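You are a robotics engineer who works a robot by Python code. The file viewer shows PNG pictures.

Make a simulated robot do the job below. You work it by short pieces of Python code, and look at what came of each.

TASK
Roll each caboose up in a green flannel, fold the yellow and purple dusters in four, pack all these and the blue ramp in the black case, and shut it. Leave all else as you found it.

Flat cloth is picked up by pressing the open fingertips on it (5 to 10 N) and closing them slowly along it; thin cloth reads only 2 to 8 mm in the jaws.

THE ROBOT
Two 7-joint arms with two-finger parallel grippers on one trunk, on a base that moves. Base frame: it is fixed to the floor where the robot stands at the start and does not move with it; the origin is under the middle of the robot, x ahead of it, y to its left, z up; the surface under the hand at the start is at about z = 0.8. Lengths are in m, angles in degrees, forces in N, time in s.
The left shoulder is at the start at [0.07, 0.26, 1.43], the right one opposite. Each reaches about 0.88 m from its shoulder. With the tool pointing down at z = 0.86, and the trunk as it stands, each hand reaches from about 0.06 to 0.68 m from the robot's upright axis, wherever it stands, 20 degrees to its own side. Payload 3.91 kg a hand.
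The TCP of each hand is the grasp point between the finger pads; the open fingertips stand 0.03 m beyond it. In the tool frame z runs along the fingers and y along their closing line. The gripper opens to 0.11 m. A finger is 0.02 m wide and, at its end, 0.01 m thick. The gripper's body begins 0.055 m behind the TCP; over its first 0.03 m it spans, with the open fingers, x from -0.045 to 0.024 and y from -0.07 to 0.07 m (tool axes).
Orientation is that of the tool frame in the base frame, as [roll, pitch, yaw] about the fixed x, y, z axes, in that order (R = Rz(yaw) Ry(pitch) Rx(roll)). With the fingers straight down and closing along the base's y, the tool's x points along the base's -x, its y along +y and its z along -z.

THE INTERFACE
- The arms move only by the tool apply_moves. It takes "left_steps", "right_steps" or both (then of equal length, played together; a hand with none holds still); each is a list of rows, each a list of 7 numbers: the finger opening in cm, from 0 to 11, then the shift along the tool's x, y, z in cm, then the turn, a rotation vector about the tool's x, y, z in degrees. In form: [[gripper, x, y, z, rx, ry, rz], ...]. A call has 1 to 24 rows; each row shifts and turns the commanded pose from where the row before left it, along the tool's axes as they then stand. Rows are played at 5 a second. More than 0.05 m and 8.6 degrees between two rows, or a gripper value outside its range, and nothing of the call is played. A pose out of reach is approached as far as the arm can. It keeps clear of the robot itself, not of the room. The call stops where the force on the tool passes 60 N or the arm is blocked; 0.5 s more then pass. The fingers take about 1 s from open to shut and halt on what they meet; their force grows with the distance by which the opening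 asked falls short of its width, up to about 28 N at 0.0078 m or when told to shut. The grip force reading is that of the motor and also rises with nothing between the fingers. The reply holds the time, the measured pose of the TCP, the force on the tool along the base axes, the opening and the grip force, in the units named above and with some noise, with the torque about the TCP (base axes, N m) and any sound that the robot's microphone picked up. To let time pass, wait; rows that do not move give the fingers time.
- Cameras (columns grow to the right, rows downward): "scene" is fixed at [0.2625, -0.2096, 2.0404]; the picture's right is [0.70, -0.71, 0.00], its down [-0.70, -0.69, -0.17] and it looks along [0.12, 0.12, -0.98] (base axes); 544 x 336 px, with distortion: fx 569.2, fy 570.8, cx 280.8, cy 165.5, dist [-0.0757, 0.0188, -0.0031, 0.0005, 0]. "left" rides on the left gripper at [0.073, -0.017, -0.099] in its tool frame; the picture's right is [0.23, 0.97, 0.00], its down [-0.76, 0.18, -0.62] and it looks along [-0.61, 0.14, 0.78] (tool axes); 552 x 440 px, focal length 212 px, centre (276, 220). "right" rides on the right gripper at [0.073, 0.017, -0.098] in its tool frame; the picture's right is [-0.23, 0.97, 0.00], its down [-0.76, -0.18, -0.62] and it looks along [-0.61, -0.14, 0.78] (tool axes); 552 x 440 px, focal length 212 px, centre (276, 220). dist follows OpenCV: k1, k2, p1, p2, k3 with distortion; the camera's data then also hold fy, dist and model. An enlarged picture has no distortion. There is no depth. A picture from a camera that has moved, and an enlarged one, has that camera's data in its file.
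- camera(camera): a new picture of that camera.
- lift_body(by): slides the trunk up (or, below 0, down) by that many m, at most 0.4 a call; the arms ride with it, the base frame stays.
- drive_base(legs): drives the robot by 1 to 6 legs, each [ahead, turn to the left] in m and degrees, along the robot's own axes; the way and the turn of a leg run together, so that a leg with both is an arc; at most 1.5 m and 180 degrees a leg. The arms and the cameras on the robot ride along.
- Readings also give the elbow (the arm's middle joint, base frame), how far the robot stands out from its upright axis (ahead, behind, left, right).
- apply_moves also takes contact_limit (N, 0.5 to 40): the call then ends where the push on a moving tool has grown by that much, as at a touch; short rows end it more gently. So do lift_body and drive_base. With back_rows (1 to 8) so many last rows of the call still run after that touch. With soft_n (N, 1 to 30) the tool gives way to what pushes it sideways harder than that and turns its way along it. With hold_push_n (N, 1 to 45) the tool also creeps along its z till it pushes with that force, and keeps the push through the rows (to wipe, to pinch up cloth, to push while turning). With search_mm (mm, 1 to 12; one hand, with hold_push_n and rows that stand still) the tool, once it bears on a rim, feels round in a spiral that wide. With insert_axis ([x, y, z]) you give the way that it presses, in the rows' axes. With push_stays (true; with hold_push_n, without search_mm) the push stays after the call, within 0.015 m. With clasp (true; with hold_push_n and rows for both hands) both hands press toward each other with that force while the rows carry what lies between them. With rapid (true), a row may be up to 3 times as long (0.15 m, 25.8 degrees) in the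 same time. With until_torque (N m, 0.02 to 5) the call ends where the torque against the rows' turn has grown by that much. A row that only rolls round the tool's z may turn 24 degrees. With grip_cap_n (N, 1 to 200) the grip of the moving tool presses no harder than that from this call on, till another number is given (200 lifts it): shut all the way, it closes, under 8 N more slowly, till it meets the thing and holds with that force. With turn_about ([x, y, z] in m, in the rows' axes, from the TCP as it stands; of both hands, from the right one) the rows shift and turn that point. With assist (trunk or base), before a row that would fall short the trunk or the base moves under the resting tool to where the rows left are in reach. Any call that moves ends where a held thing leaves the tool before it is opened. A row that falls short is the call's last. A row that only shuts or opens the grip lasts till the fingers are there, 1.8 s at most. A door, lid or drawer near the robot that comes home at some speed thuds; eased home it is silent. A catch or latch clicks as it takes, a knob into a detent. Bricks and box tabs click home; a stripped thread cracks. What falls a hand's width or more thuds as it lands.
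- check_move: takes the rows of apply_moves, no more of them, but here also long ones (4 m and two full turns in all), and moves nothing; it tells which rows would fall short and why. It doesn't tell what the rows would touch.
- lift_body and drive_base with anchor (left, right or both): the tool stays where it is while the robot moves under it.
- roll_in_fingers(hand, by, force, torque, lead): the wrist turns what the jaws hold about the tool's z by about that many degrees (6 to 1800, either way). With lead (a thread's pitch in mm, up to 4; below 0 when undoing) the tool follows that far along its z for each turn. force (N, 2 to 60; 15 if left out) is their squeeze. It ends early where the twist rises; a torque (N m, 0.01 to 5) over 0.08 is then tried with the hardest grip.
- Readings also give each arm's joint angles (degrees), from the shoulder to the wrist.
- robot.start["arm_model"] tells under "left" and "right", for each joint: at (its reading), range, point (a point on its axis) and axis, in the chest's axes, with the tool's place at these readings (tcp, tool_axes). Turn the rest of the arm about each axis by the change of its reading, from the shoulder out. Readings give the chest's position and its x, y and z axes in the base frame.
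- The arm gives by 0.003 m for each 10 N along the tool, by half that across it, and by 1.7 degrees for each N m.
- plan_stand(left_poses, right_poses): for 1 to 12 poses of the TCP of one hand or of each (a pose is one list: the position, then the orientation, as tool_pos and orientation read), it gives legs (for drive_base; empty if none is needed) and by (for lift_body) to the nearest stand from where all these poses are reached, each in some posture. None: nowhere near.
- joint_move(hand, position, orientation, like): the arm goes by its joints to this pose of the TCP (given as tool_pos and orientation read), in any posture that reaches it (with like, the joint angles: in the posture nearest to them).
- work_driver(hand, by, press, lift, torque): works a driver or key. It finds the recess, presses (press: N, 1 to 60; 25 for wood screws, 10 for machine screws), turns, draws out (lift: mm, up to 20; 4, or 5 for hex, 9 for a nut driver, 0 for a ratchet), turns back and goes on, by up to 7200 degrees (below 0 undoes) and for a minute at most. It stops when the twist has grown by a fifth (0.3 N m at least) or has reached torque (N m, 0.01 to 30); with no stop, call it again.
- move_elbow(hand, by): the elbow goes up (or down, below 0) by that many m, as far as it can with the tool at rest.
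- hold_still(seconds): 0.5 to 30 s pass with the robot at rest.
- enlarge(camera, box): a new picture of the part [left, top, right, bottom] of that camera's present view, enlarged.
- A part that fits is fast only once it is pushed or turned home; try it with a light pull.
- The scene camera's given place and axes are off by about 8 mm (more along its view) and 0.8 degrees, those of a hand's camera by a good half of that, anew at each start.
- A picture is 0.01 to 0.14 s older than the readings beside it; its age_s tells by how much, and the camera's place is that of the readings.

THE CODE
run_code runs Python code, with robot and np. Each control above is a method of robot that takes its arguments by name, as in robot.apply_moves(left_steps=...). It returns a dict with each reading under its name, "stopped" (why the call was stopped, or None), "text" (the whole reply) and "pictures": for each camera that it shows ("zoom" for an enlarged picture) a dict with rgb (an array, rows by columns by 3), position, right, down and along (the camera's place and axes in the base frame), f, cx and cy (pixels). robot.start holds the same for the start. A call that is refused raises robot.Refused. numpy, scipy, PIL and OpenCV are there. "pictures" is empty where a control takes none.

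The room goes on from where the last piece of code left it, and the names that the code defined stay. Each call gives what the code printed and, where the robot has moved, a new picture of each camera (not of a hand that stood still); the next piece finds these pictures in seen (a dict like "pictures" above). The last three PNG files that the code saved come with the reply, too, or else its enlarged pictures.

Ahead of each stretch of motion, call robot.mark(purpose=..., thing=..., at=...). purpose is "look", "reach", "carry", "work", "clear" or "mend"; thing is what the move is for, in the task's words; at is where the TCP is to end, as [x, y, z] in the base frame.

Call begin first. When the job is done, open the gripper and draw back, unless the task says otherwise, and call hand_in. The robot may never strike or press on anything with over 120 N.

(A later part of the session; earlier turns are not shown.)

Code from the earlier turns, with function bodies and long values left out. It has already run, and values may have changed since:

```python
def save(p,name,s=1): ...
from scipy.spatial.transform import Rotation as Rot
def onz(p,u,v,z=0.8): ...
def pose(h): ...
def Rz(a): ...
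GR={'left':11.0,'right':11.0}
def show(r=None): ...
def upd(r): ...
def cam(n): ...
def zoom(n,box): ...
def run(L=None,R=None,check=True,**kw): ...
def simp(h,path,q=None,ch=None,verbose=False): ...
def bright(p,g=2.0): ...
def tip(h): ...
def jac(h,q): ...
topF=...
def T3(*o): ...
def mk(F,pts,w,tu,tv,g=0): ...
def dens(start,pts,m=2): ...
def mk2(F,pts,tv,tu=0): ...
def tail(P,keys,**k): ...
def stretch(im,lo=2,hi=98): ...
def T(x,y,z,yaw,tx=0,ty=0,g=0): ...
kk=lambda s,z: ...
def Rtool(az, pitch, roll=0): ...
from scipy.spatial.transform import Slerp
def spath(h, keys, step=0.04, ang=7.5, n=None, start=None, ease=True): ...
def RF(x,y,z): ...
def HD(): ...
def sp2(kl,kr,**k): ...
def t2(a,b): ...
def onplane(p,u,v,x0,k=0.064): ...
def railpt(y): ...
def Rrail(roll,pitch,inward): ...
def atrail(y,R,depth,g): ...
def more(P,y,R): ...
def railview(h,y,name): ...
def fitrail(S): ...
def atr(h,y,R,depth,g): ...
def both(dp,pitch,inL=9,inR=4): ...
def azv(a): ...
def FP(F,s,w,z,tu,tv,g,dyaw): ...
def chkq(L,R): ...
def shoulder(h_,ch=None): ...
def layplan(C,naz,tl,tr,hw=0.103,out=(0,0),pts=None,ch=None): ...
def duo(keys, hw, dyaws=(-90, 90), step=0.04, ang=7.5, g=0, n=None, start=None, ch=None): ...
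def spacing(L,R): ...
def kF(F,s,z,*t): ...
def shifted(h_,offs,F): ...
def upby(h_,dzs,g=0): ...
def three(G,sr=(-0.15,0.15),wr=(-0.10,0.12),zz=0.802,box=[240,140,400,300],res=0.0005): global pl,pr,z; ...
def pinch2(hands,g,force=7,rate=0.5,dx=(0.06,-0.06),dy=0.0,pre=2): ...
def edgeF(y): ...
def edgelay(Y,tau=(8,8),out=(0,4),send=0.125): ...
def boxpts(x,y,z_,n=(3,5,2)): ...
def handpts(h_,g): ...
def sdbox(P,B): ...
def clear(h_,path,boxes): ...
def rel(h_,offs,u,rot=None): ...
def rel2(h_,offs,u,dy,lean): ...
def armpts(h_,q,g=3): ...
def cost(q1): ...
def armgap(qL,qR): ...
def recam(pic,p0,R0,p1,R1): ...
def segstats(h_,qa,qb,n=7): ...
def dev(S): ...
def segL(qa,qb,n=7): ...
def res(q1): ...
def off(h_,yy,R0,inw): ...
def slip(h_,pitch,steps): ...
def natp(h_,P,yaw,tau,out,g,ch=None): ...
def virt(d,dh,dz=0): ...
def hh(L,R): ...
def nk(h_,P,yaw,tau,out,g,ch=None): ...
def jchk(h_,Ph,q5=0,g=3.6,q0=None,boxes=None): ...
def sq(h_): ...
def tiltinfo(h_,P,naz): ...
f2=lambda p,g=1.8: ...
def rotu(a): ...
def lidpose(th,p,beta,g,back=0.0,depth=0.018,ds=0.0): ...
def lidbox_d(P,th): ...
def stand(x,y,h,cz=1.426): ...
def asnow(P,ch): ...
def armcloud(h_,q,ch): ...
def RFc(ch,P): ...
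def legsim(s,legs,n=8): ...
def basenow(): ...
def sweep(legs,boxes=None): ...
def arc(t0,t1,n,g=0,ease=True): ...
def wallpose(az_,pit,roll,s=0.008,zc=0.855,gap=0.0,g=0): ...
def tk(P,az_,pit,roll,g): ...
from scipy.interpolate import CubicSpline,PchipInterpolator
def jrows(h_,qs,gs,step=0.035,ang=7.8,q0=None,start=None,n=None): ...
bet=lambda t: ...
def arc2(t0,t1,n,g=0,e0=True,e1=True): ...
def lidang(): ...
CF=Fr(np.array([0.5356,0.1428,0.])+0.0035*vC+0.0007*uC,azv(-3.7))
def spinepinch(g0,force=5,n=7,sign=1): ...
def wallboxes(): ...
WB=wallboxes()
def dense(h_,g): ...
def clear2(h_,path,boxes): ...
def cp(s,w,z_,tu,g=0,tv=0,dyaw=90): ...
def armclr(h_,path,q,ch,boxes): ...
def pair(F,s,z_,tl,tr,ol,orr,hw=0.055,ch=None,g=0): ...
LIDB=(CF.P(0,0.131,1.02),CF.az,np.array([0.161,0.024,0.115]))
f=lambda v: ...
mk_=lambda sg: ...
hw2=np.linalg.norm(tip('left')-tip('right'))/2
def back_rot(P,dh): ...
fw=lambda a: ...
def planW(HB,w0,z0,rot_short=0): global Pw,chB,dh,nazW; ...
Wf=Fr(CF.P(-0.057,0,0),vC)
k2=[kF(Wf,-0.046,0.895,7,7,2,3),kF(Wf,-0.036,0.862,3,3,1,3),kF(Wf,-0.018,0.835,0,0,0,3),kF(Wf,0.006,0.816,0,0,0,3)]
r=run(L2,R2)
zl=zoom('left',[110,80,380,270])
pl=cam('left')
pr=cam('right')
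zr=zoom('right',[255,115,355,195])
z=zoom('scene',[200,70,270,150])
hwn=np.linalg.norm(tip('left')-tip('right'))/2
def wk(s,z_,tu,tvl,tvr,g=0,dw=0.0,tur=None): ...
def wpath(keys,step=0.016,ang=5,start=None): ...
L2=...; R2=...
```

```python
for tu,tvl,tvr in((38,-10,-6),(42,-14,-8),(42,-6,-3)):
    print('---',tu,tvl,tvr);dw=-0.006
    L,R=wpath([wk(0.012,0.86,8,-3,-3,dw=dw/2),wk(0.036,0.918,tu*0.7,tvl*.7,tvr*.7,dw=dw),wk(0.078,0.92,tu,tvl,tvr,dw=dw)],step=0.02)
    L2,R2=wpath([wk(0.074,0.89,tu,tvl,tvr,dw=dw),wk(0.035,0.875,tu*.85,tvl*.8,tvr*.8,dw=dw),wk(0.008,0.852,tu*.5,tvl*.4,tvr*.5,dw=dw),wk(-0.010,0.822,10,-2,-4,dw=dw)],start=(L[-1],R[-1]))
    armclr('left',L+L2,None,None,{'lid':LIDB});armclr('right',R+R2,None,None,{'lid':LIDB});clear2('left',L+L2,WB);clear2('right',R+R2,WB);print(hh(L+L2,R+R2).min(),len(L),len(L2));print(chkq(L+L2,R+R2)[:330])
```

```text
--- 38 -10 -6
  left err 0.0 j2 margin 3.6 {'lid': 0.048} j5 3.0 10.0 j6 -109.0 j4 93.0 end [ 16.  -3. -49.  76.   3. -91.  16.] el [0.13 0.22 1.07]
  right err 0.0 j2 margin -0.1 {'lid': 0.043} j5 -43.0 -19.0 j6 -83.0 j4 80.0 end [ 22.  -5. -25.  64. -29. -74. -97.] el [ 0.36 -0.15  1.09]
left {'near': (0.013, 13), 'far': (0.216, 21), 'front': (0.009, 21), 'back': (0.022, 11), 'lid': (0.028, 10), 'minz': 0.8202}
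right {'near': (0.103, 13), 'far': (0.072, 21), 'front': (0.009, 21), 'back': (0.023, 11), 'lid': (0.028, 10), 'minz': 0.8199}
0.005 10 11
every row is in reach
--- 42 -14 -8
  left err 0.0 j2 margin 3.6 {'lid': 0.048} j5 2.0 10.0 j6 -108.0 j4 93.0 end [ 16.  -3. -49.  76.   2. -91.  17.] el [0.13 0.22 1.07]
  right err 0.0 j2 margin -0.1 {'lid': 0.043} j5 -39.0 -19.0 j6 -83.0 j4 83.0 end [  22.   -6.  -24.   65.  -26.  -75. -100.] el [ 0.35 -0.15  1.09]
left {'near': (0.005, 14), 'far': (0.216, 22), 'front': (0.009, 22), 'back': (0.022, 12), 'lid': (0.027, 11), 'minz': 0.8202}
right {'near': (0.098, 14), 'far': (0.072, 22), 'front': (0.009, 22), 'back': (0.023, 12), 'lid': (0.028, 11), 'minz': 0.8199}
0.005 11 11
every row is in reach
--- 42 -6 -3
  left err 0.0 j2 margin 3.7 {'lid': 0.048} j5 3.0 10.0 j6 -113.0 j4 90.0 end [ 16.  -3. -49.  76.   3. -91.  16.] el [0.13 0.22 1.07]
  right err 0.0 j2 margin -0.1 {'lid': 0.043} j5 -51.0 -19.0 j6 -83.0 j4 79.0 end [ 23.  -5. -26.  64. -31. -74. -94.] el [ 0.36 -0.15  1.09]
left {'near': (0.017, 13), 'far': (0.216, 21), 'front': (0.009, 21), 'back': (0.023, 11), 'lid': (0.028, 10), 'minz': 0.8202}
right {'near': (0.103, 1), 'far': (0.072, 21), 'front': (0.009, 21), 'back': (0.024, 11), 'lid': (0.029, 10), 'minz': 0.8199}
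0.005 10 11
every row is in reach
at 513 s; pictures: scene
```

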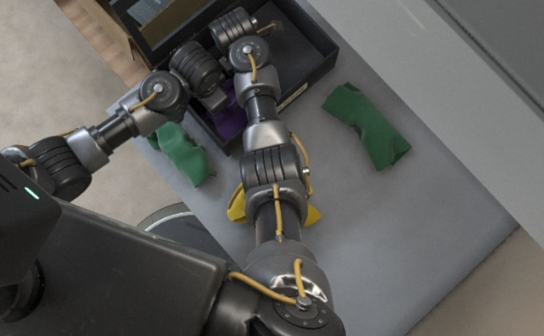

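```python
tu,tvl,tvr,dw=38,-10,-10,-0.006
L,R=wpath([wk(0.010,0.86,8,-3,-4,dw=dw/2),wk(0.03,0.915,tu*0.65,tvl*.7,tvr*.7,dw=dw),wk(0.06,0.922,tu,tvl,tvr,dw=dw)],step=0.02)
clear2('left',L,WB);clear2('right',R,WB)
robot.mark(purpose='mend',thing='purple duster',at=Wf.P(-0.01,-0.06,0.85).tolist())
r=run(L,R);print(Wf.loc(tip('left')),Wf.loc(tip('right')))
zl=zoom('left',[150,50,400,260]);zr=zoom('right',[190,60,440,270]);save(np.hstack([bright(zl,1.5),bright(zr,2.2)]),'l.png',1.4)
```

```text
left {'near': (0.021, 1), 'far': (0.219, 1), 'front': (0.038, 1), 'back': (0.035, 1), 'lid': (0.04, 1), 'minz': 0.8291}
right {'near': (0.102, 1), 'far': (0.081, 1), 'front': (0.04, 2), 'back': (0.032, 1), 'lid': (0.038, 1), 'minz': 0.8277}
left 10 rows; err 0.0 elbow [0.12 0.19 1.07] [0.19 0.32 1.12] j5pt y 0.14 j5 6.0 10.0 j6 -110.0 end q [  35.    8.  -82.   91.    6. -110.   35.]
right 10 rows; err 0.0 elbow [ 0.29 -0.15  1.07] [ 0.37 -0.11  1.11] j5pt y 0.0 j5 -29.0 -19.0 j6 -83.0 end q [  13.  -10.  -15.   84.  -27.  -62. -105.]
check: every row is in reach
  !! stops so far: 1
left [0.4303, 0.1966, 0.942] [141.2, 7.3, 170.0] F [-0.2, 0.6, -0.2] w 0.0041 gf 28.0 el [0.192, 0.319, 1.119] q [35.4, 7.9, -83.5, 90.6, 7.9, -110.3, 33.8]
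right [0.5364, 0.1895, 0.9439] [-141.4, -7.7, -9.8] F [0.4, -0.1, 0.4] w 0.0043 gf 28.4 el [0.319, -0.168, 1.071] q [15.2, -5.5, -20.2, 83.6, -30.9, -59.3, -94.0]
t 516.8 base [0.0494, -0.0616, 25.6] chest [0.0496, -0.0606, 1.4262] out [0.57, 0.28, 0.34, 0.32]
[0.0618 0.0472 0.9188] [ 0.0614 -0.0592  0.9207]
at 517 s; pictures: scene, right, left, l.png
```

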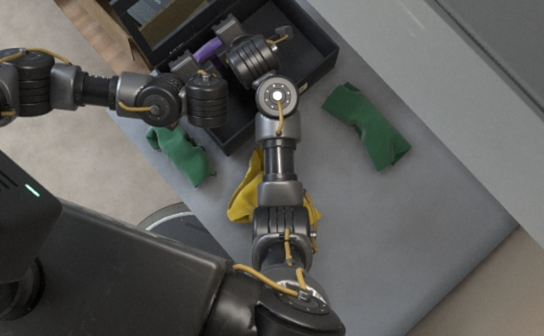

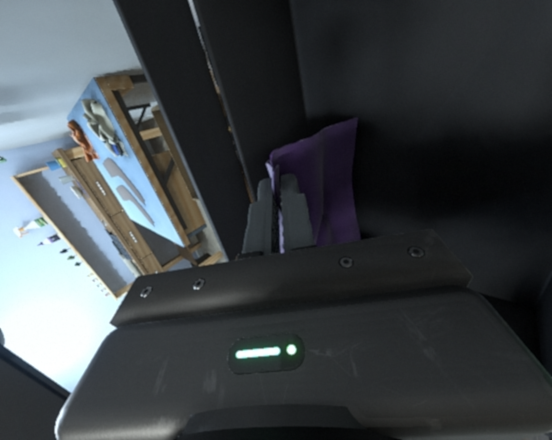

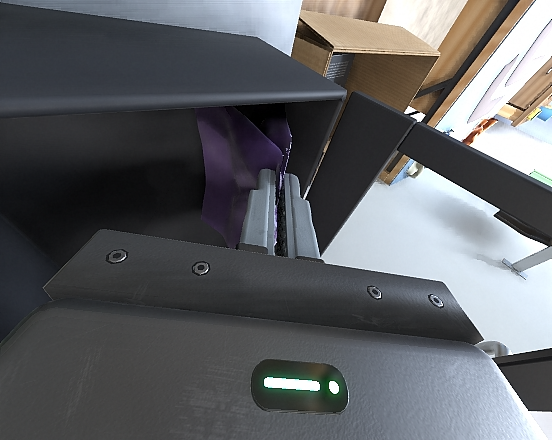

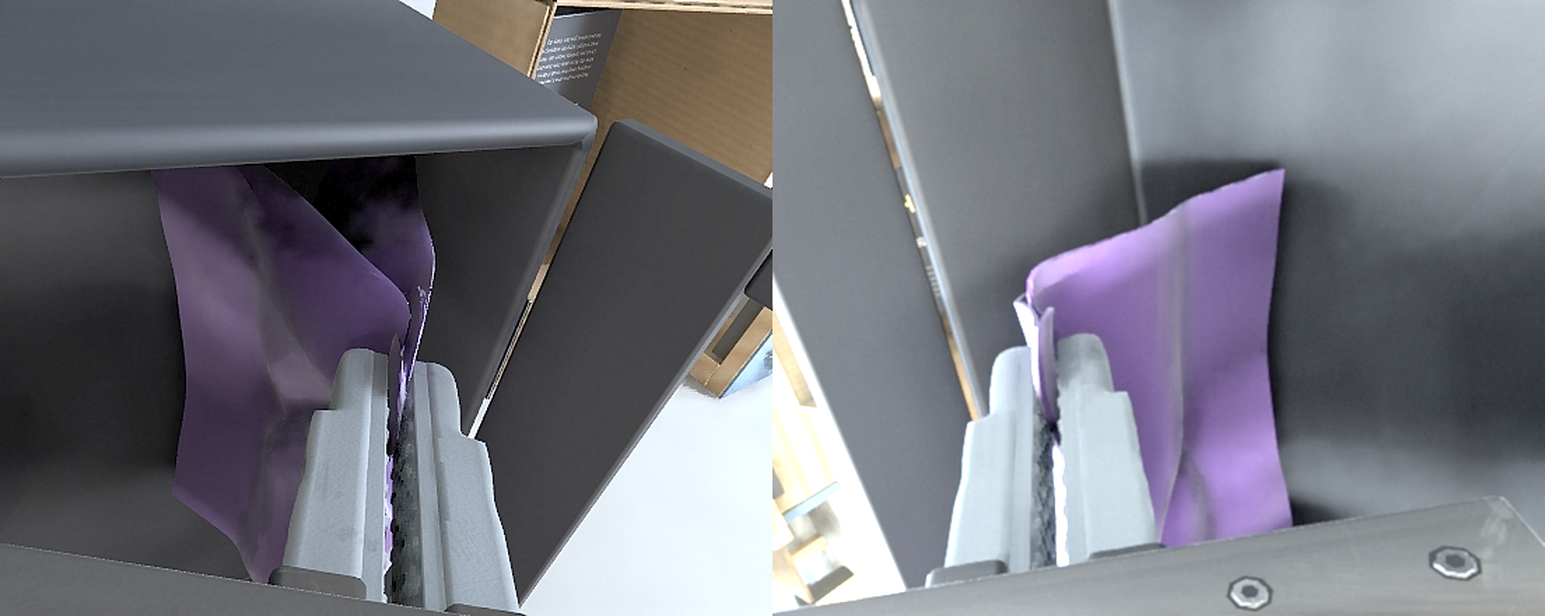

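```python
import linecache
pl=cam('left');pr=cam('right');ps=cam('scene')
save(pl,'a.png',1.6);save(pr,'b.png',1.6);save(ps,'c.png',2)
print(pose('left'),pose('right'),dw,hwn)
```

```text
(array([0.4303, 0.1966, 0.942 ]), array([[-0.9768,  0.0569,  0.2063],
       [ 0.1722,  0.7813,  0.5999],
       [-0.1271,  0.6215, -0.773 ]])) (array([0.5364, 0.1895, 0.9439]), array([[ 0.9765, -0.0507,  0.2094],
       [-0.1687, -0.7843,  0.597 ],
       [ 0.134 , -0.6183, -0.7745]])) -0.006 0.05305048632161814
at 517 s; pictures: a.png, b.png, c.png
```

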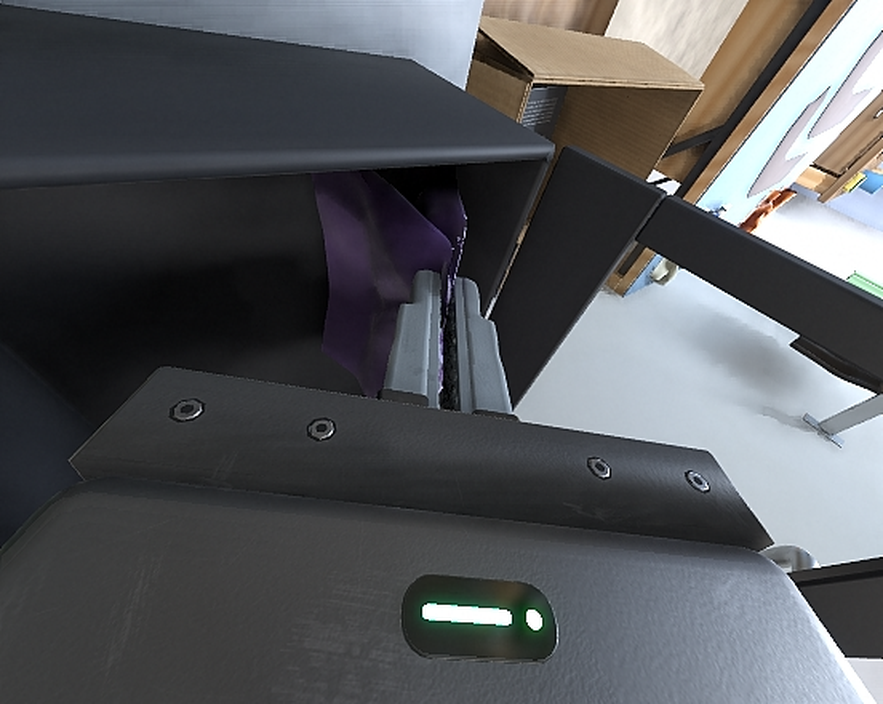

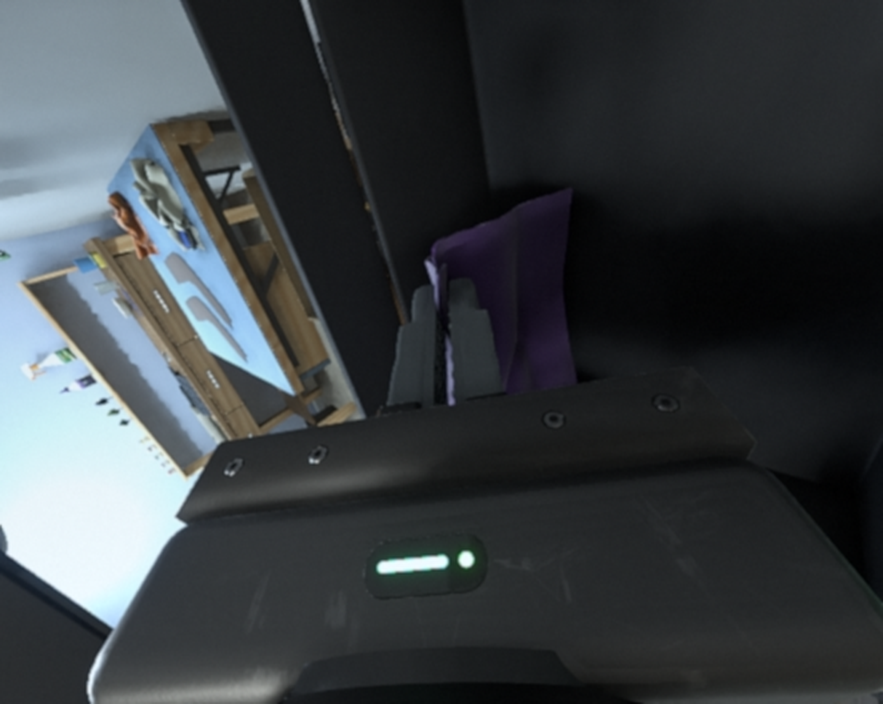

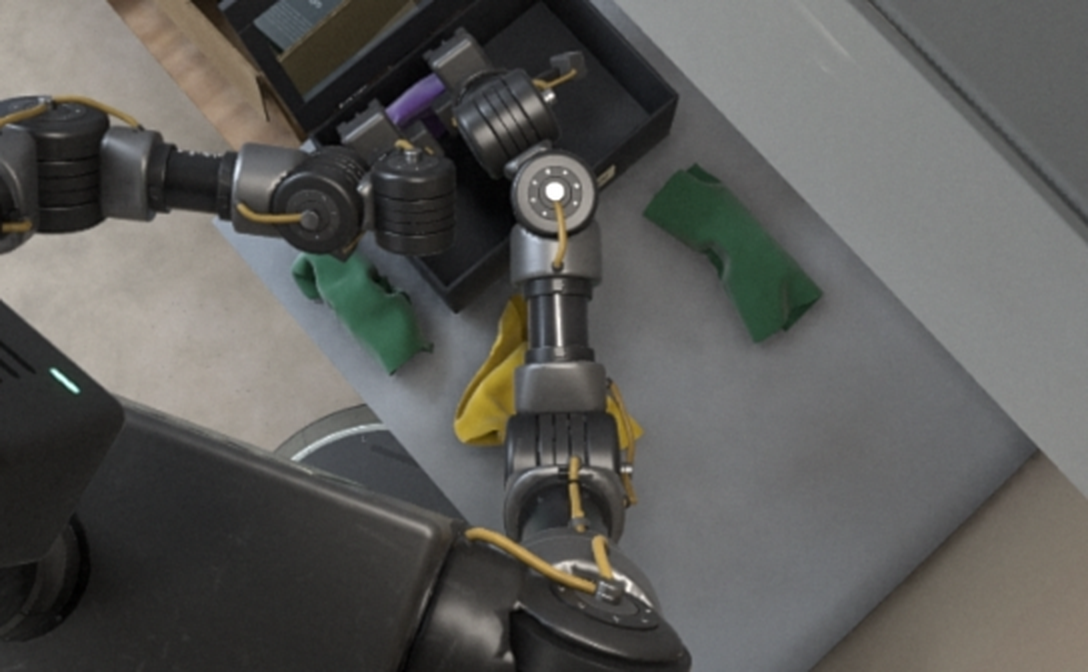

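```python
keys=[wk(0.076,0.897,38,-10,-10,dw=dw), wk(0.040,0.886,33,-8,-8,dw=dw), wk(0.006,0.862,21,-4,-5,dw=dw)]
L,R=wpath(keys,step=0.012)
clear2('left',L,WB);clear2('right',R,WB);simp('left',L);simp('right',R);print(chkq(L,R),len(L))
keys2=keys+[wk(-0.014,0.824,10,-2,-4,dw=dw)]
L2,R2=wpath(keys2,step=0.012)
clear2('left',L2,WB);clear2('right',R2,WB);print(chkq(L2,R2),len(L2))
```

```text
left {'near': (0.015, 3), 'far': (0.219, 10), 'front': (0.018, 10), 'back': (0.023, 3), 'lid': (0.03, 3), 'minz': 0.8584}
right {'near': (0.097, 3), 'far': (0.089, 10), 'front': (0.018, 10), 'back': (0.023, 3), 'lid': (0.028, 3), 'minz': 0.8583}
left 10 rows; err 0.0 elbow [0.16 0.25 1.08] [0.19 0.32 1.12] j5pt y 0.12 j5 8.0 9.0 j6 -109.0 end q [  23.    1.  -65.   82.    9. -100.   23.]
right 10 rows; err 0.0 elbow [ 0.32 -0.17  1.07] [ 0.33 -0.16  1.08] j5pt y -0.01 j5 -36.0 -25.0 j6 -72.0 end q [ 18.  -5. -18.  76. -36. -72. -95.]
every row is in reach 10
left {'near': (0.015, 3), 'far': (0.216, 14), 'front': (0.006, 14), 'back': (0.023, 3), 'lid': (0.03, 3), 'minz': 0.8222}
right {'near': (0.097, 3), 'far': (0.073, 14), 'front': (0.006, 14), 'back': (0.023, 3), 'lid': (0.028, 3), 'minz': 0.8219}
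every row is in reach 14
at 517 s; pictures: scene
```

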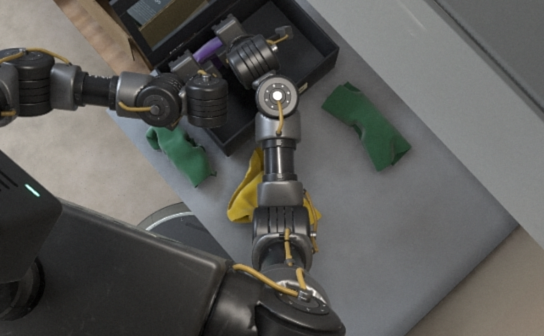

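```python
robot.mark(purpose='carry',thing='purple duster',at=[float(v) for v in (L[-1][0]+R[-1][0])/2])
r=run(L,R)
pl=cam('left');pr=cam('right')
save(bright(pl,2.2),'a.png',1.6);save(bright(pr,2.2),'b.png',1.6)
```

```text
left 10 rows; err 0.0 elbow [0.16 0.25 1.08] [0.19 0.32 1.12] j5pt y 0.12 j5 8.0 9.0 j6 -109.0 end q [  23.    1.  -65.   82.    9. -100.   23.]
right 10 rows; err 0.0 elbow [ 0.32 -0.17  1.07] [ 0.33 -0.16  1.08] j5pt y -0.01 j5 -36.0 -25.0 j6 -72.0 end q [ 18.  -5. -18.  76. -36. -72. -95.]
check: every row is in reach
  !! stops so far: 1
left [0.4297, 0.1484, 0.8898] [158.5, 4.0, 174.3] F [0.4, 0.8, 0.3] w 0.0041 gf 28.2 el [0.156, 0.257, 1.084] q [23.4, 1.3, -65.8, 82.5, 8.8, -99.7, 23.1]
right [0.5357, 0.1418, 0.8896] [-159.1, -4.7, -5.7] F [0.3, -0.1, 0.5] w 0.0043 gf 27.8 el [0.339, -0.166, 1.078] q [18.3, -4.6, -19.1, 75.4, -37.1, -71.2, -92.3]
t 519.6 base [0.0494, -0.0616, 25.6] chest [0.0494, -0.0603, 1.4262] out [0.58, 0.28, 0.33, 0.32]
at 520 s; pictures: scene, right, left, a.png, b.png
```

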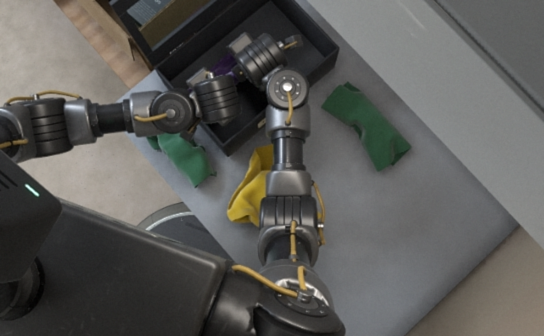

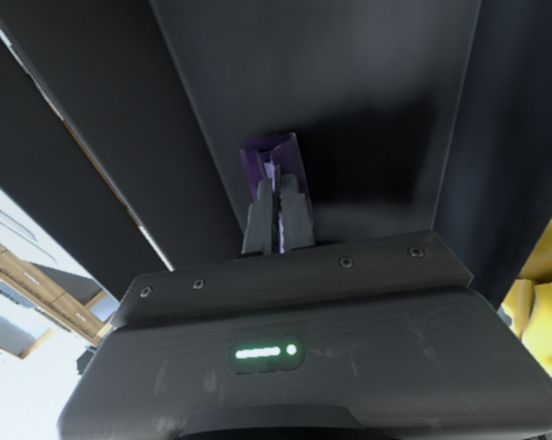

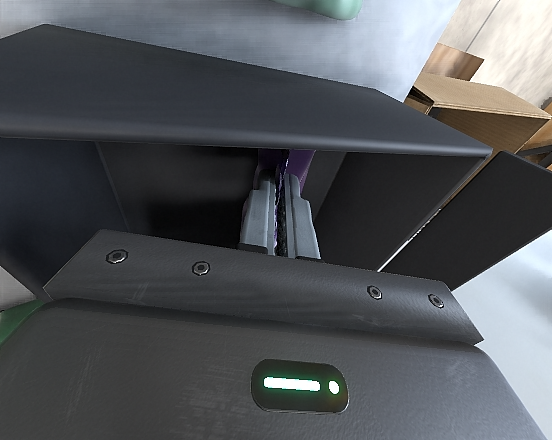

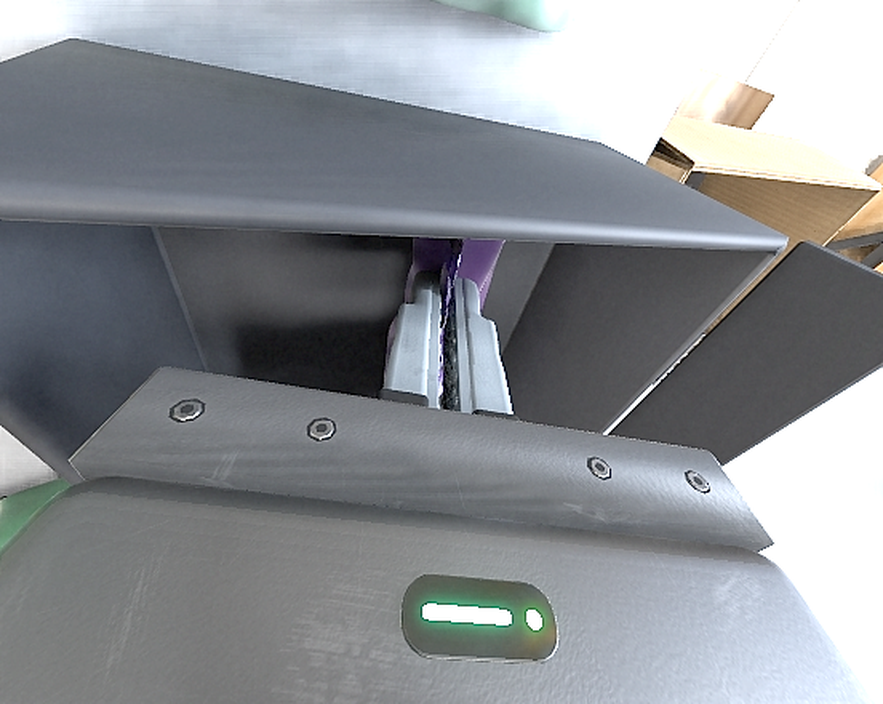

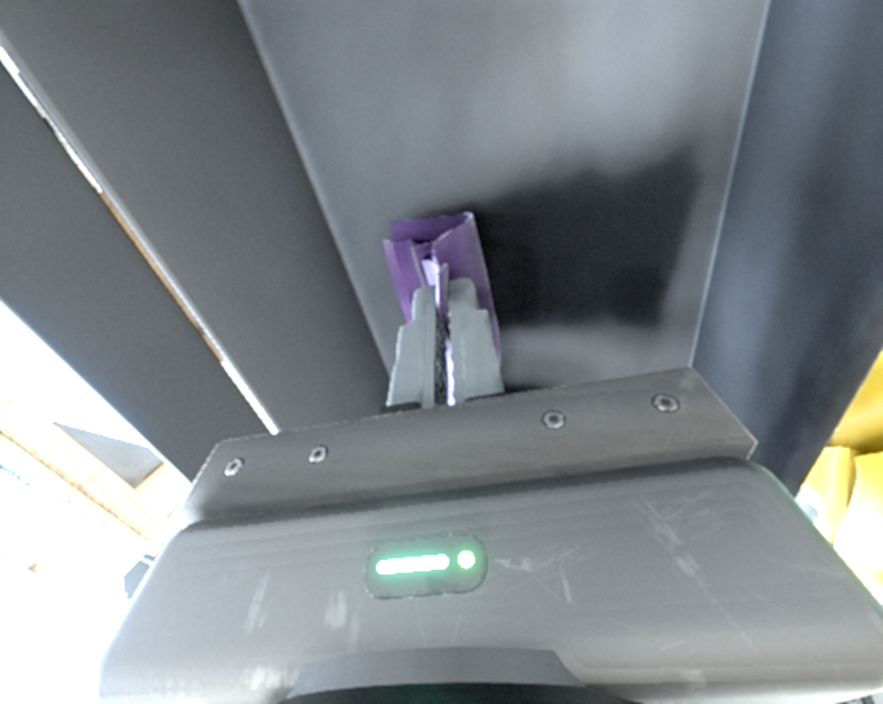

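```python
z1=zoom('right',[215,105,335,225]);save(bright(z1,2.4),'a.png',1.5)
z2=zoom('left',[225,125,345,245]);save(bright(z2,2.4),'b.png',1.5)
def inW(P):
    d=np.array(P)-Wf.O;return (Rz(-Wf.az)@d).round(3)
for px in [(243,150),(245,138),(294,132),(312,225),(256,200)]:
    print(px,inW(onz(pr,px,0.805)) if True else None)
```

```text
Traceback (most recent call last):
  File "code291", line 7, in <module>
    print(px,inW(onz(pr,px,0.805)) if True else None)
                 ~~~^^^^^^^^^^^^^
  File "code2", line 14, in onz
    o,d=ray(p,u,v); return o+d*(z-o[2])/d[2]
        ~~~^^^^^^^
  File "code2", line 10, in ray
    x=(u-p['cx'])/p['f']; y=(v-p['cy'])/p.get('fy',p['f'])
       ~^~~~~~~~
TypeError: unsupported operand type(s) for -: 'tuple' and 'float'
at 520 s; pictures: a.png, b.png
```

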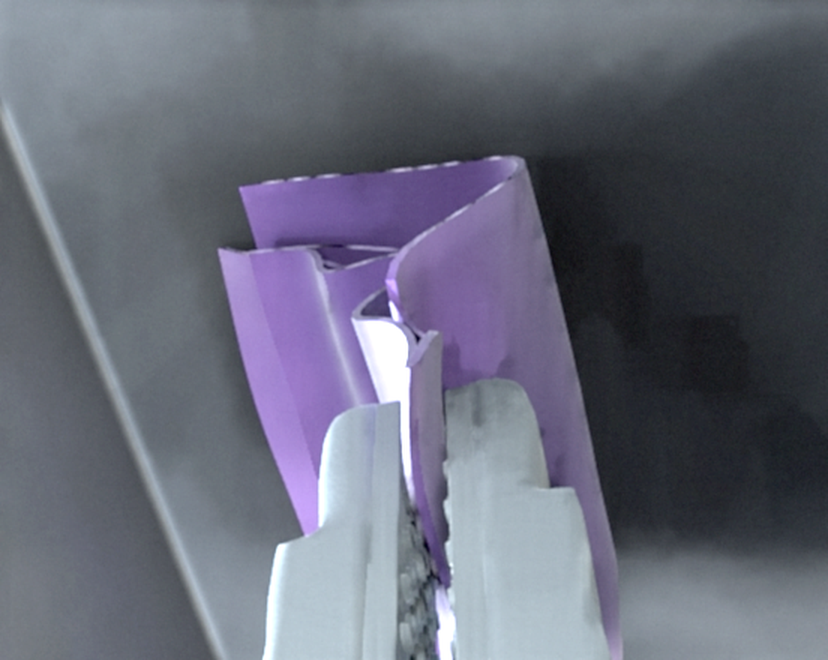

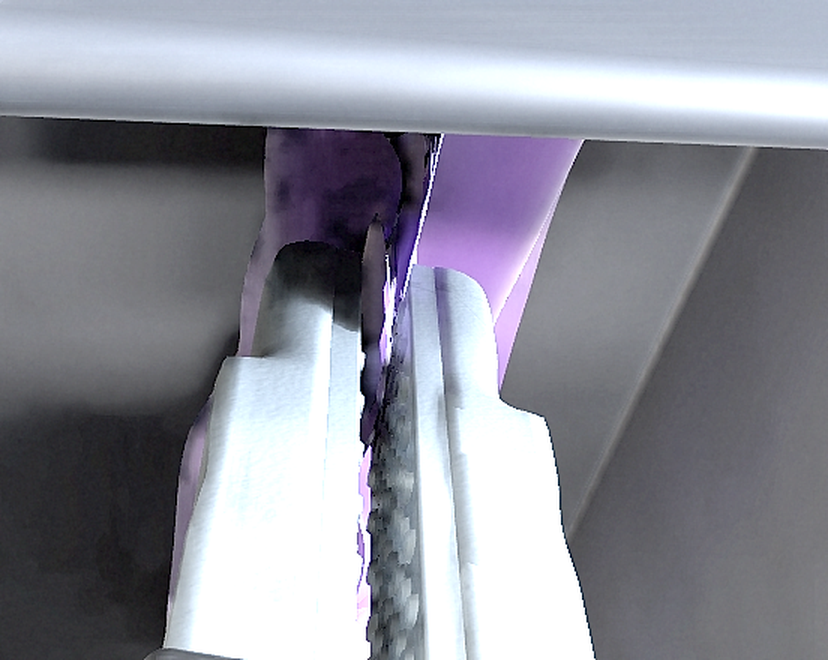

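```python
sc=1.5
for px in [(241,187),(520,157),(220,250),(320,247),(620,620)]:
    print(px,inW(onz(z1,px[0]/sc,px[1]/sc,0.805)),inW(onz(z1,px[0]/sc,px[1]/sc,0.83)))
print(inW(tip('left')),inW(tip('right')),Wf.O)
```

```text
(241, 187) [ 0.062 -0.084  0.805] [ 0.046 -0.09   0.83 ]
(520, 157) [ 0.009 -0.082  0.805] [ 0.    -0.088  0.83 ]
(220, 250) [ 0.07  -0.074  0.805] [ 0.053 -0.081  0.83 ]
(320, 247) [ 0.049 -0.072  0.805] [ 0.035 -0.079  0.83 ]
(620, 620) [0.006 0.008 0.805] [-0.003 -0.01   0.83 ]
[0.006 0.047 0.862] [ 0.006 -0.059  0.862] [0.4796 0.1499 0.    ]
at 520 s; pictures: none, as the robot has not moved
```

```python
keys=[wk(-0.016,0.847,9,-2,-3,dw=dw), wk(-0.036,0.832,0,0,-2,dw=dw)]
L,R=wpath(keys,step=0.010,ang=4)
clear2('left',L,WB);clear2('right',R,WB);simp('left',L);simp('right',R);print(chkq(L,R),len(L))
for s_,g_ in[(-0.05,2),(-0.06,2),(-0.065,2),(-0.07,1.4),(-0.055,3)]:
    k=wk(s_,0.831,0,0,-2,g=g_,dw=dw);print(s_,g_);clear2('left',[k[0]],WB);clear2('right',[k[1]],WB)
```

```text
left {'near': (0.021, 1), 'far': (0.213, 7), 'front': (0.01, 7), 'back': (0.073, 6), 'lid': (0.072, 1), 'minz': 0.832}
right {'near': (0.105, 1), 'far': (0.076, 7), 'front': (0.008, 7), 'back': (0.072, 5), 'lid': (0.07, 1), 'minz': 0.8316}
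left 7 rows; err 0.0 elbow [0.13 0.18 1.07] [0.15 0.25 1.08] j5pt y 0.12 j5 4.0 9.0 j6 -99.0 end q [ 12.  -9. -37.  78.   4. -93.   5.]
right 7 rows; err 0.0 elbow [ 0.34 -0.16  1.08] [ 0.37 -0.14  1.1 ] j5pt y 0.0 j5 -38.0 -36.0 j6 -86.0 end q [ 25.  -6. -23.  62. -36. -86. -92.]
every row is in reach 7
-0.05 2
left {'near': (0.028, 1), 'far': (0.213, 1), 'front': (0.009, 1), 'back': (0.087, 1), 'lid': (0.093, 1), 'minz': 0.831}
right {'near': (0.109, 1), 'far': (0.075, 1), 'front': (0.007, 1), 'back': (0.087, 1), 'lid': (0.093, 1), 'minz': 0.8306}
-0.06 2
left {'near': (0.028, 1), 'far': (0.213, 1), 'front': (0.009, 1), 'back': (0.097, 1), 'lid': (0.103, 1), 'minz': 0.831}
right {'near': (0.109, 1), 'far': (0.075, 1), 'front': (0.007, 1), 'back': (0.097, 1), 'lid': (0.103, 1), 'minz': 0.8306}
-0.065 2
left {'near': (0.028, 1), 'far': (0.213, 1), 'front': (0.009, 1), 'back': (0.102, 1), 'lid': (0.108, 1), 'minz': 0.831}
right {'near': (0.109, 1), 'far': (0.075, 1), 'front': (0.007, 1), 'back': (0.102, 1), 'lid': (0.108, 1), 'minz': 0.8306}
-0.07 1.4
left {'near': (0.028, 1), 'far': (0.213, 1), 'front': (0.007, 1), 'back': (0.107, 1), 'lid': (0.113, 1), 'minz': 0.831}
right {'near': (0.109, 1), 'far': (0.075, 1), 'front': (0.007, 1), 'back': (0.107, 1), 'lid': (0.113, 1), 'minz': 0.8306}
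-0.055 3
left {'near': (0.028, 1), 'far': (0.213, 1), 'front': (0.009, 1), 'back': (0.092, 1), 'lid': (0.098, 1), 'minz': 0.831}
right {'near': (0.109, 1), 'far': (0.075, 1), 'front': (0.007, 1), 'back': (0.092, 1), 'lid': (0.098, 1), 'minz': 0.8306}
at 520 s; pictures: scene
```

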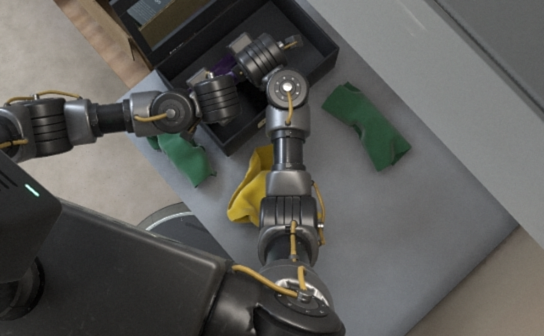

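```python
robot.mark(purpose='carry',thing='purple duster',at=[float(v) for v in (L[-1][0]+R[-1][0])/2])
r=run(L,R,contact_limit=8)
pr=cam('right');z1=zoom('right',[185,95,345,255]);save(bright(z1,2.4),'a.png',1.5)
z2=zoom('left',[215,115,375,275]);save(bright(z2,2.4),'b.png',1.5)
```

```text
left 7 rows; err 0.0 elbow [0.13 0.18 1.07] [0.15 0.25 1.08] j5pt y 0.12 j5 4.0 9.0 j6 -99.0 end q [ 12.  -9. -37.  78.   4. -93.   5.]
right 7 rows; err 0.0 elbow [ 0.34 -0.16  1.08] [ 0.37 -0.14  1.1 ] j5pt y 0.0 j5 -38.0 -36.0 j6 -86.0 end q [ 25.  -6. -23.  62. -36. -86. -92.]
check: every row is in reach
  !! stops so far: 1
left [0.4309, 0.1164, 0.8634] [-179.8, -0.2, 176.5] F [0.3, 0.9, 0.3] w 0.0041 gf 27.8 el [0.185, 0.209, 1.095] q [22.7, -9.1, -29.0, 64.5, -73.5, -86.3, 74.5]
right [0.5361, 0.1101, 0.8619] [-179.9, -2.1, -3.5] F [-0.2, 0.1, 0.5] w 0.0043 gf 28.0 el [0.369, -0.138, 1.099] q [25.1, -6.1, -23.1, 62.1, -36.3, -85.3, -91.3]
t 523.3 base [0.0494, -0.0616, 25.6] chest [0.0497, -0.0608, 1.4265] out [0.59, 0.28, 0.32, 0.32]
at 523 s; pictures: scene, right, left, a.png, b.png
```

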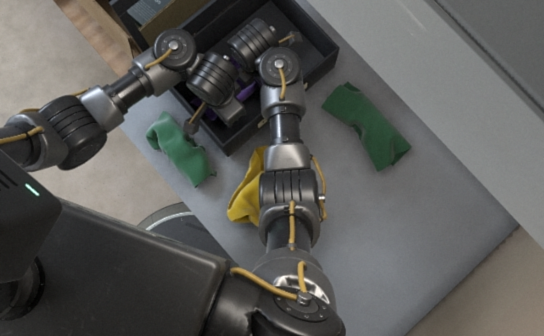

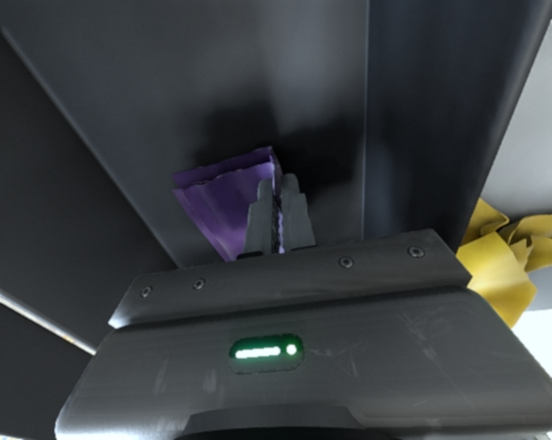

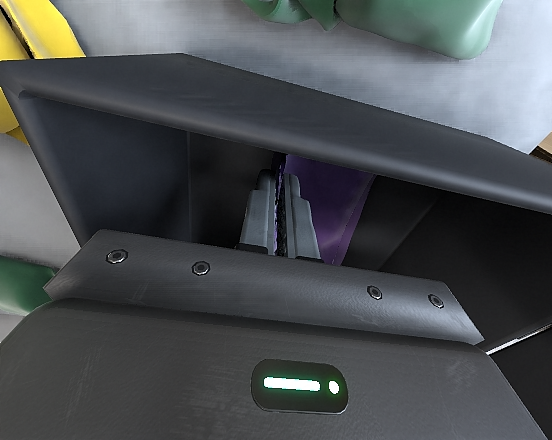

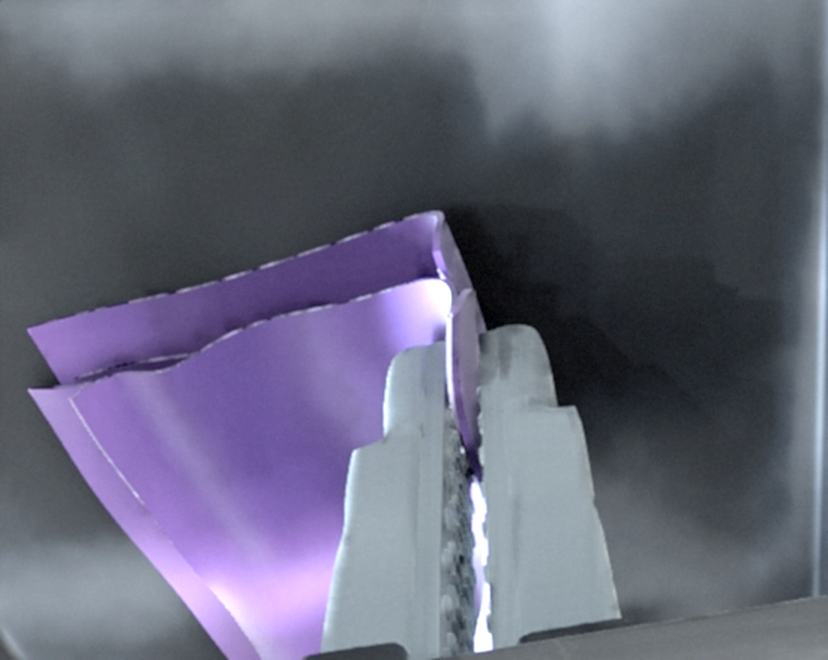

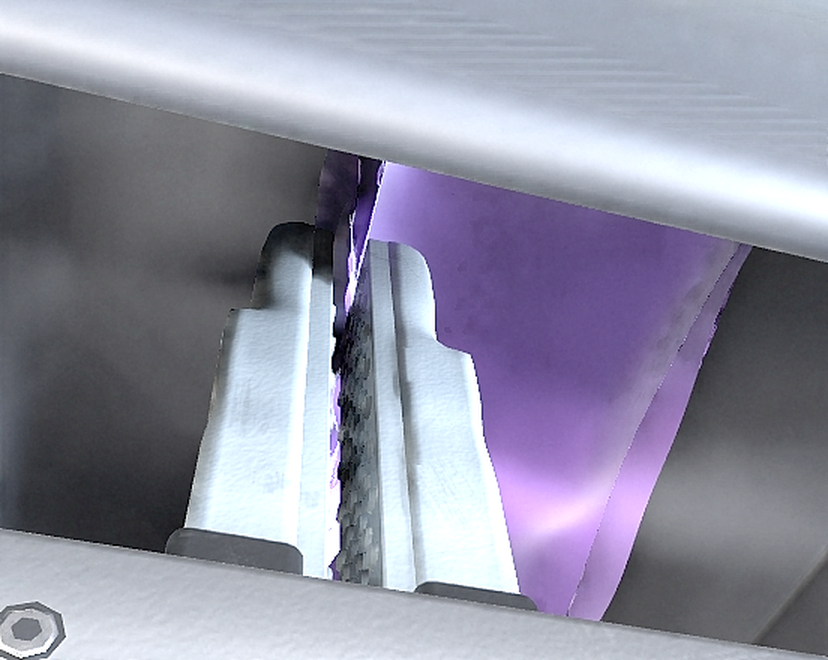

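```python
print(inW(tip('left')),inW(tip('right')))
keys=[wk(-0.042,0.831,0,0,-2,g=1.8,dw=dw), wk(-0.066,0.831,0,0,-2,g=1.8,dw=dw), wk(-0.068,0.86,0,0,-2,g=1.8,dw=dw), wk(-0.068,0.89,0,0,-2,g=1.8,dw=dw)]
L,R=wpath(keys,step=0.010,ang=4)
clear2('left',L,WB);clear2('right',R,WB);simp('left',L,verbose=True);simp('right',R);print(chkq(L,R),len(L))
```

```text
[-0.037  0.047  0.833] [-0.036 -0.06   0.832]
left {'near': (0.028, 2), 'far': (0.212, 1), 'front': (0.008, 5), 'back': (0.077, 1), 'lid': (0.083, 1), 'minz': 0.831}
right {'near': (0.109, 2), 'far': (0.075, 1), 'front': (0.007, 2), 'back': (0.077, 1), 'lid': (0.083, 1), 'minz': 0.8306}
1 [0.43  0.113 0.861] [ 23.  -9. -31.  65. -72. -85.  74.] 0.0 el [0.18 0.21 1.09] j5pt [0.41 0.19 1.06]
2 [0.429 0.104 0.861] [ 23.  -9. -32.  65. -71. -85.  75.] 0.0 el [0.18 0.21 1.09] j5pt [0.41 0.18 1.06]
3 [0.429 0.093 0.861] [ 22. -10. -33.  64. -70. -85.  75.] 0.0 el [0.18 0.2  1.09] j5pt [0.41 0.17 1.06]
4 [0.428 0.087 0.861] [ 22. -10. -34.  64. -69. -85.  75.] 0.0 el [0.19 0.2  1.09] j5pt [0.41 0.16 1.06]
5 [0.428 0.086 0.867] [ 22. -11. -32.  65. -71. -87.  76.] 0.0 el [0.18 0.19 1.09] j5pt [0.41 0.16 1.06]
6 [0.428 0.085 0.878] [ 23. -13. -30.  63. -82. -88.  85.] 0.0 el [0.2  0.19 1.1 ] j5pt [0.43 0.16 1.07]
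7 [0.428 0.085 0.889] [ 21. -16. -22.  65. -84. -96.  81.] 0.0004 el [0.19 0.17 1.1 ] j5pt [0.42 0.16 1.07]
8 [0.428 0.085 0.898] [ 12. -12. -34.  82. -20. -99.  26.] 0.0 el [0.13 0.16 1.07] j5pt [0.36 0.12 1.08]
9 [0.428 0.085 0.907] [  12.  -10.  -40.   85.   -0. -100.   12.] 0.0 el [0.13 0.17 1.07] j5pt [0.35 0.11 1.08]
10 [0.428 0.085 0.916] [  13.  -10.  -42.   86.    5. -102.    8.] 0.0 el [0.13 0.17 1.07] j5pt [0.35 0.1  1.09]
11 [0.428 0.085 0.92 ] [  13.  -10.  -42.   87.    6. -103.    8.] 0.0 el [0.13 0.17 1.07] j5pt [0.35 0.1  1.09]
left 11 rows; err 0.0004 elbow [0.13 0.16 1.07] [0.2  0.21 1.1 ] j5pt y 0.1 j5 -84.0 6.0 j6 -103.0 end q [  13.  -10.  -42.   87.    6. -103.    8.]
right 11 rows; err 0.0 elbow [ 0.33 -0.16  1.08] [ 0.37 -0.14  1.1 ] j5pt y 0.0 j5 -43.0 -37.0 j6 -102.0 end q [  19.  -10.   -9.   80.  -43. -102.  -96.]
every row is in reach 11
at 523 s; pictures: scene
```

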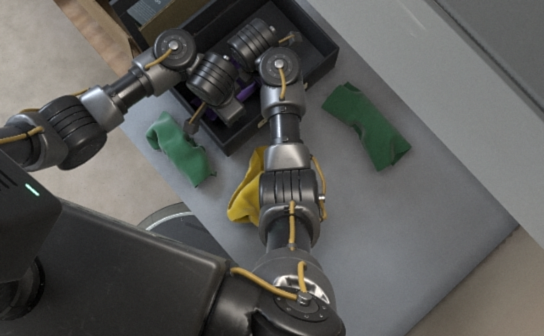

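```python
keys=[wk(-0.042,0.831,0,0,-2,g=1.8,dw=dw), wk(-0.066,0.831,0,0,-2,g=1.8,dw=dw)]
L,R=wpath(keys,step=0.008,ang=4)
L=[(L[0][0],L[0][1],1.8)]*1+L;R=[(R[0][0],R[0][1],1.8)]*1+R
L=[(a,B,1.8) for a,B,g in L];R=[(a,B,1.8) for a,B,g in R]
robot.mark(purpose='clear',thing='purple duster',at=[float(v) for v in (L[-1][0]+R[-1][0])/2+[0,0,0.07]])
r=run(L,R,contact_limit=8)
if not r.get('stopped'):
    r=upd(robot.lift_body(by=0.07));show(r)
pr=cam('right');pl=cam('left');z1=zoom('right',[165,105,345,275]);save(bright(z1,2.4),'a.png',1.5)
z2=zoom('left',[215,115,395,285]);save(bright(z2,2.4),'b.png',1.5)
```

```text
left 6 rows; err 0.0 elbow [0.18 0.2  1.09] [0.19 0.21 1.09] j5pt y 0.16 j5 -72.0 -69.0 j6 -85.0 end q [ 22. -10. -34.  64. -69. -85.  75.]
right 6 rows; err 0.0 elbow [ 0.35 -0.16  1.09] [ 0.37 -0.14  1.1 ] j5pt y 0.0 j5 -39.0 -37.0 j6 -88.0 end q [ 21.  -5. -19.  68. -39. -88. -92.]
check: every row is in reach
  !! stops so far: 1
left [0.4289, 0.0879, 0.8603] [-179.8, -0.1, 176.5] F [0.4, 1.2, 0.6] w 0.018 gf 0.1 el [0.198, 0.209, 1.103] q [25.3, -9.5, -37.7, 61.8, -74.4, -81.2, 83.3]
right [0.5324, 0.0811, 0.8605] [-179.9, -2.1, -3.5] F [0.1, 0.0, 0.7] w 0.0182 gf 0.1 el [0.354, -0.16, 1.086] q [21.0, -4.4, -19.6, 68.4, -39.5, -87.7, -91.7]
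t 525.6 base [0.0494, -0.0616, 25.6] chest [0.0498, -0.0602, 1.4268] out [0.58, 0.28, 0.33, 0.32]
  !! right hand out of reach, approached as far as the arm can: row 1
  !! stops so far: 1
left [0.4286, 0.088, 0.8632] [-179.8, -0.1, 176.5] F [0.4, 0.6, 0.3] w 0.018 gf 0.0 el [0.198, 0.209, 1.106] q [25.3, -9.4, -37.8, 61.8, -74.4, -81.1, 83.2]
right [0.5326, 0.0801, 0.8645] [180.0, -2.1, -3.5] F [-0.1, -0.1, 0.5] w 0.0182 gf 0.1 el [0.353, -0.16, 1.089] q [20.9, -4.4, -19.3, 68.7, -39.7, -87.9, -91.7]
t 526.6 base [0.0494, -0.0616, 25.6] chest [0.0497, -0.0604, 1.4299] out [0.57, 0.28, 0.32, 0.32]
at 527 s; pictures: scene, right, left, a.png, b.png
```

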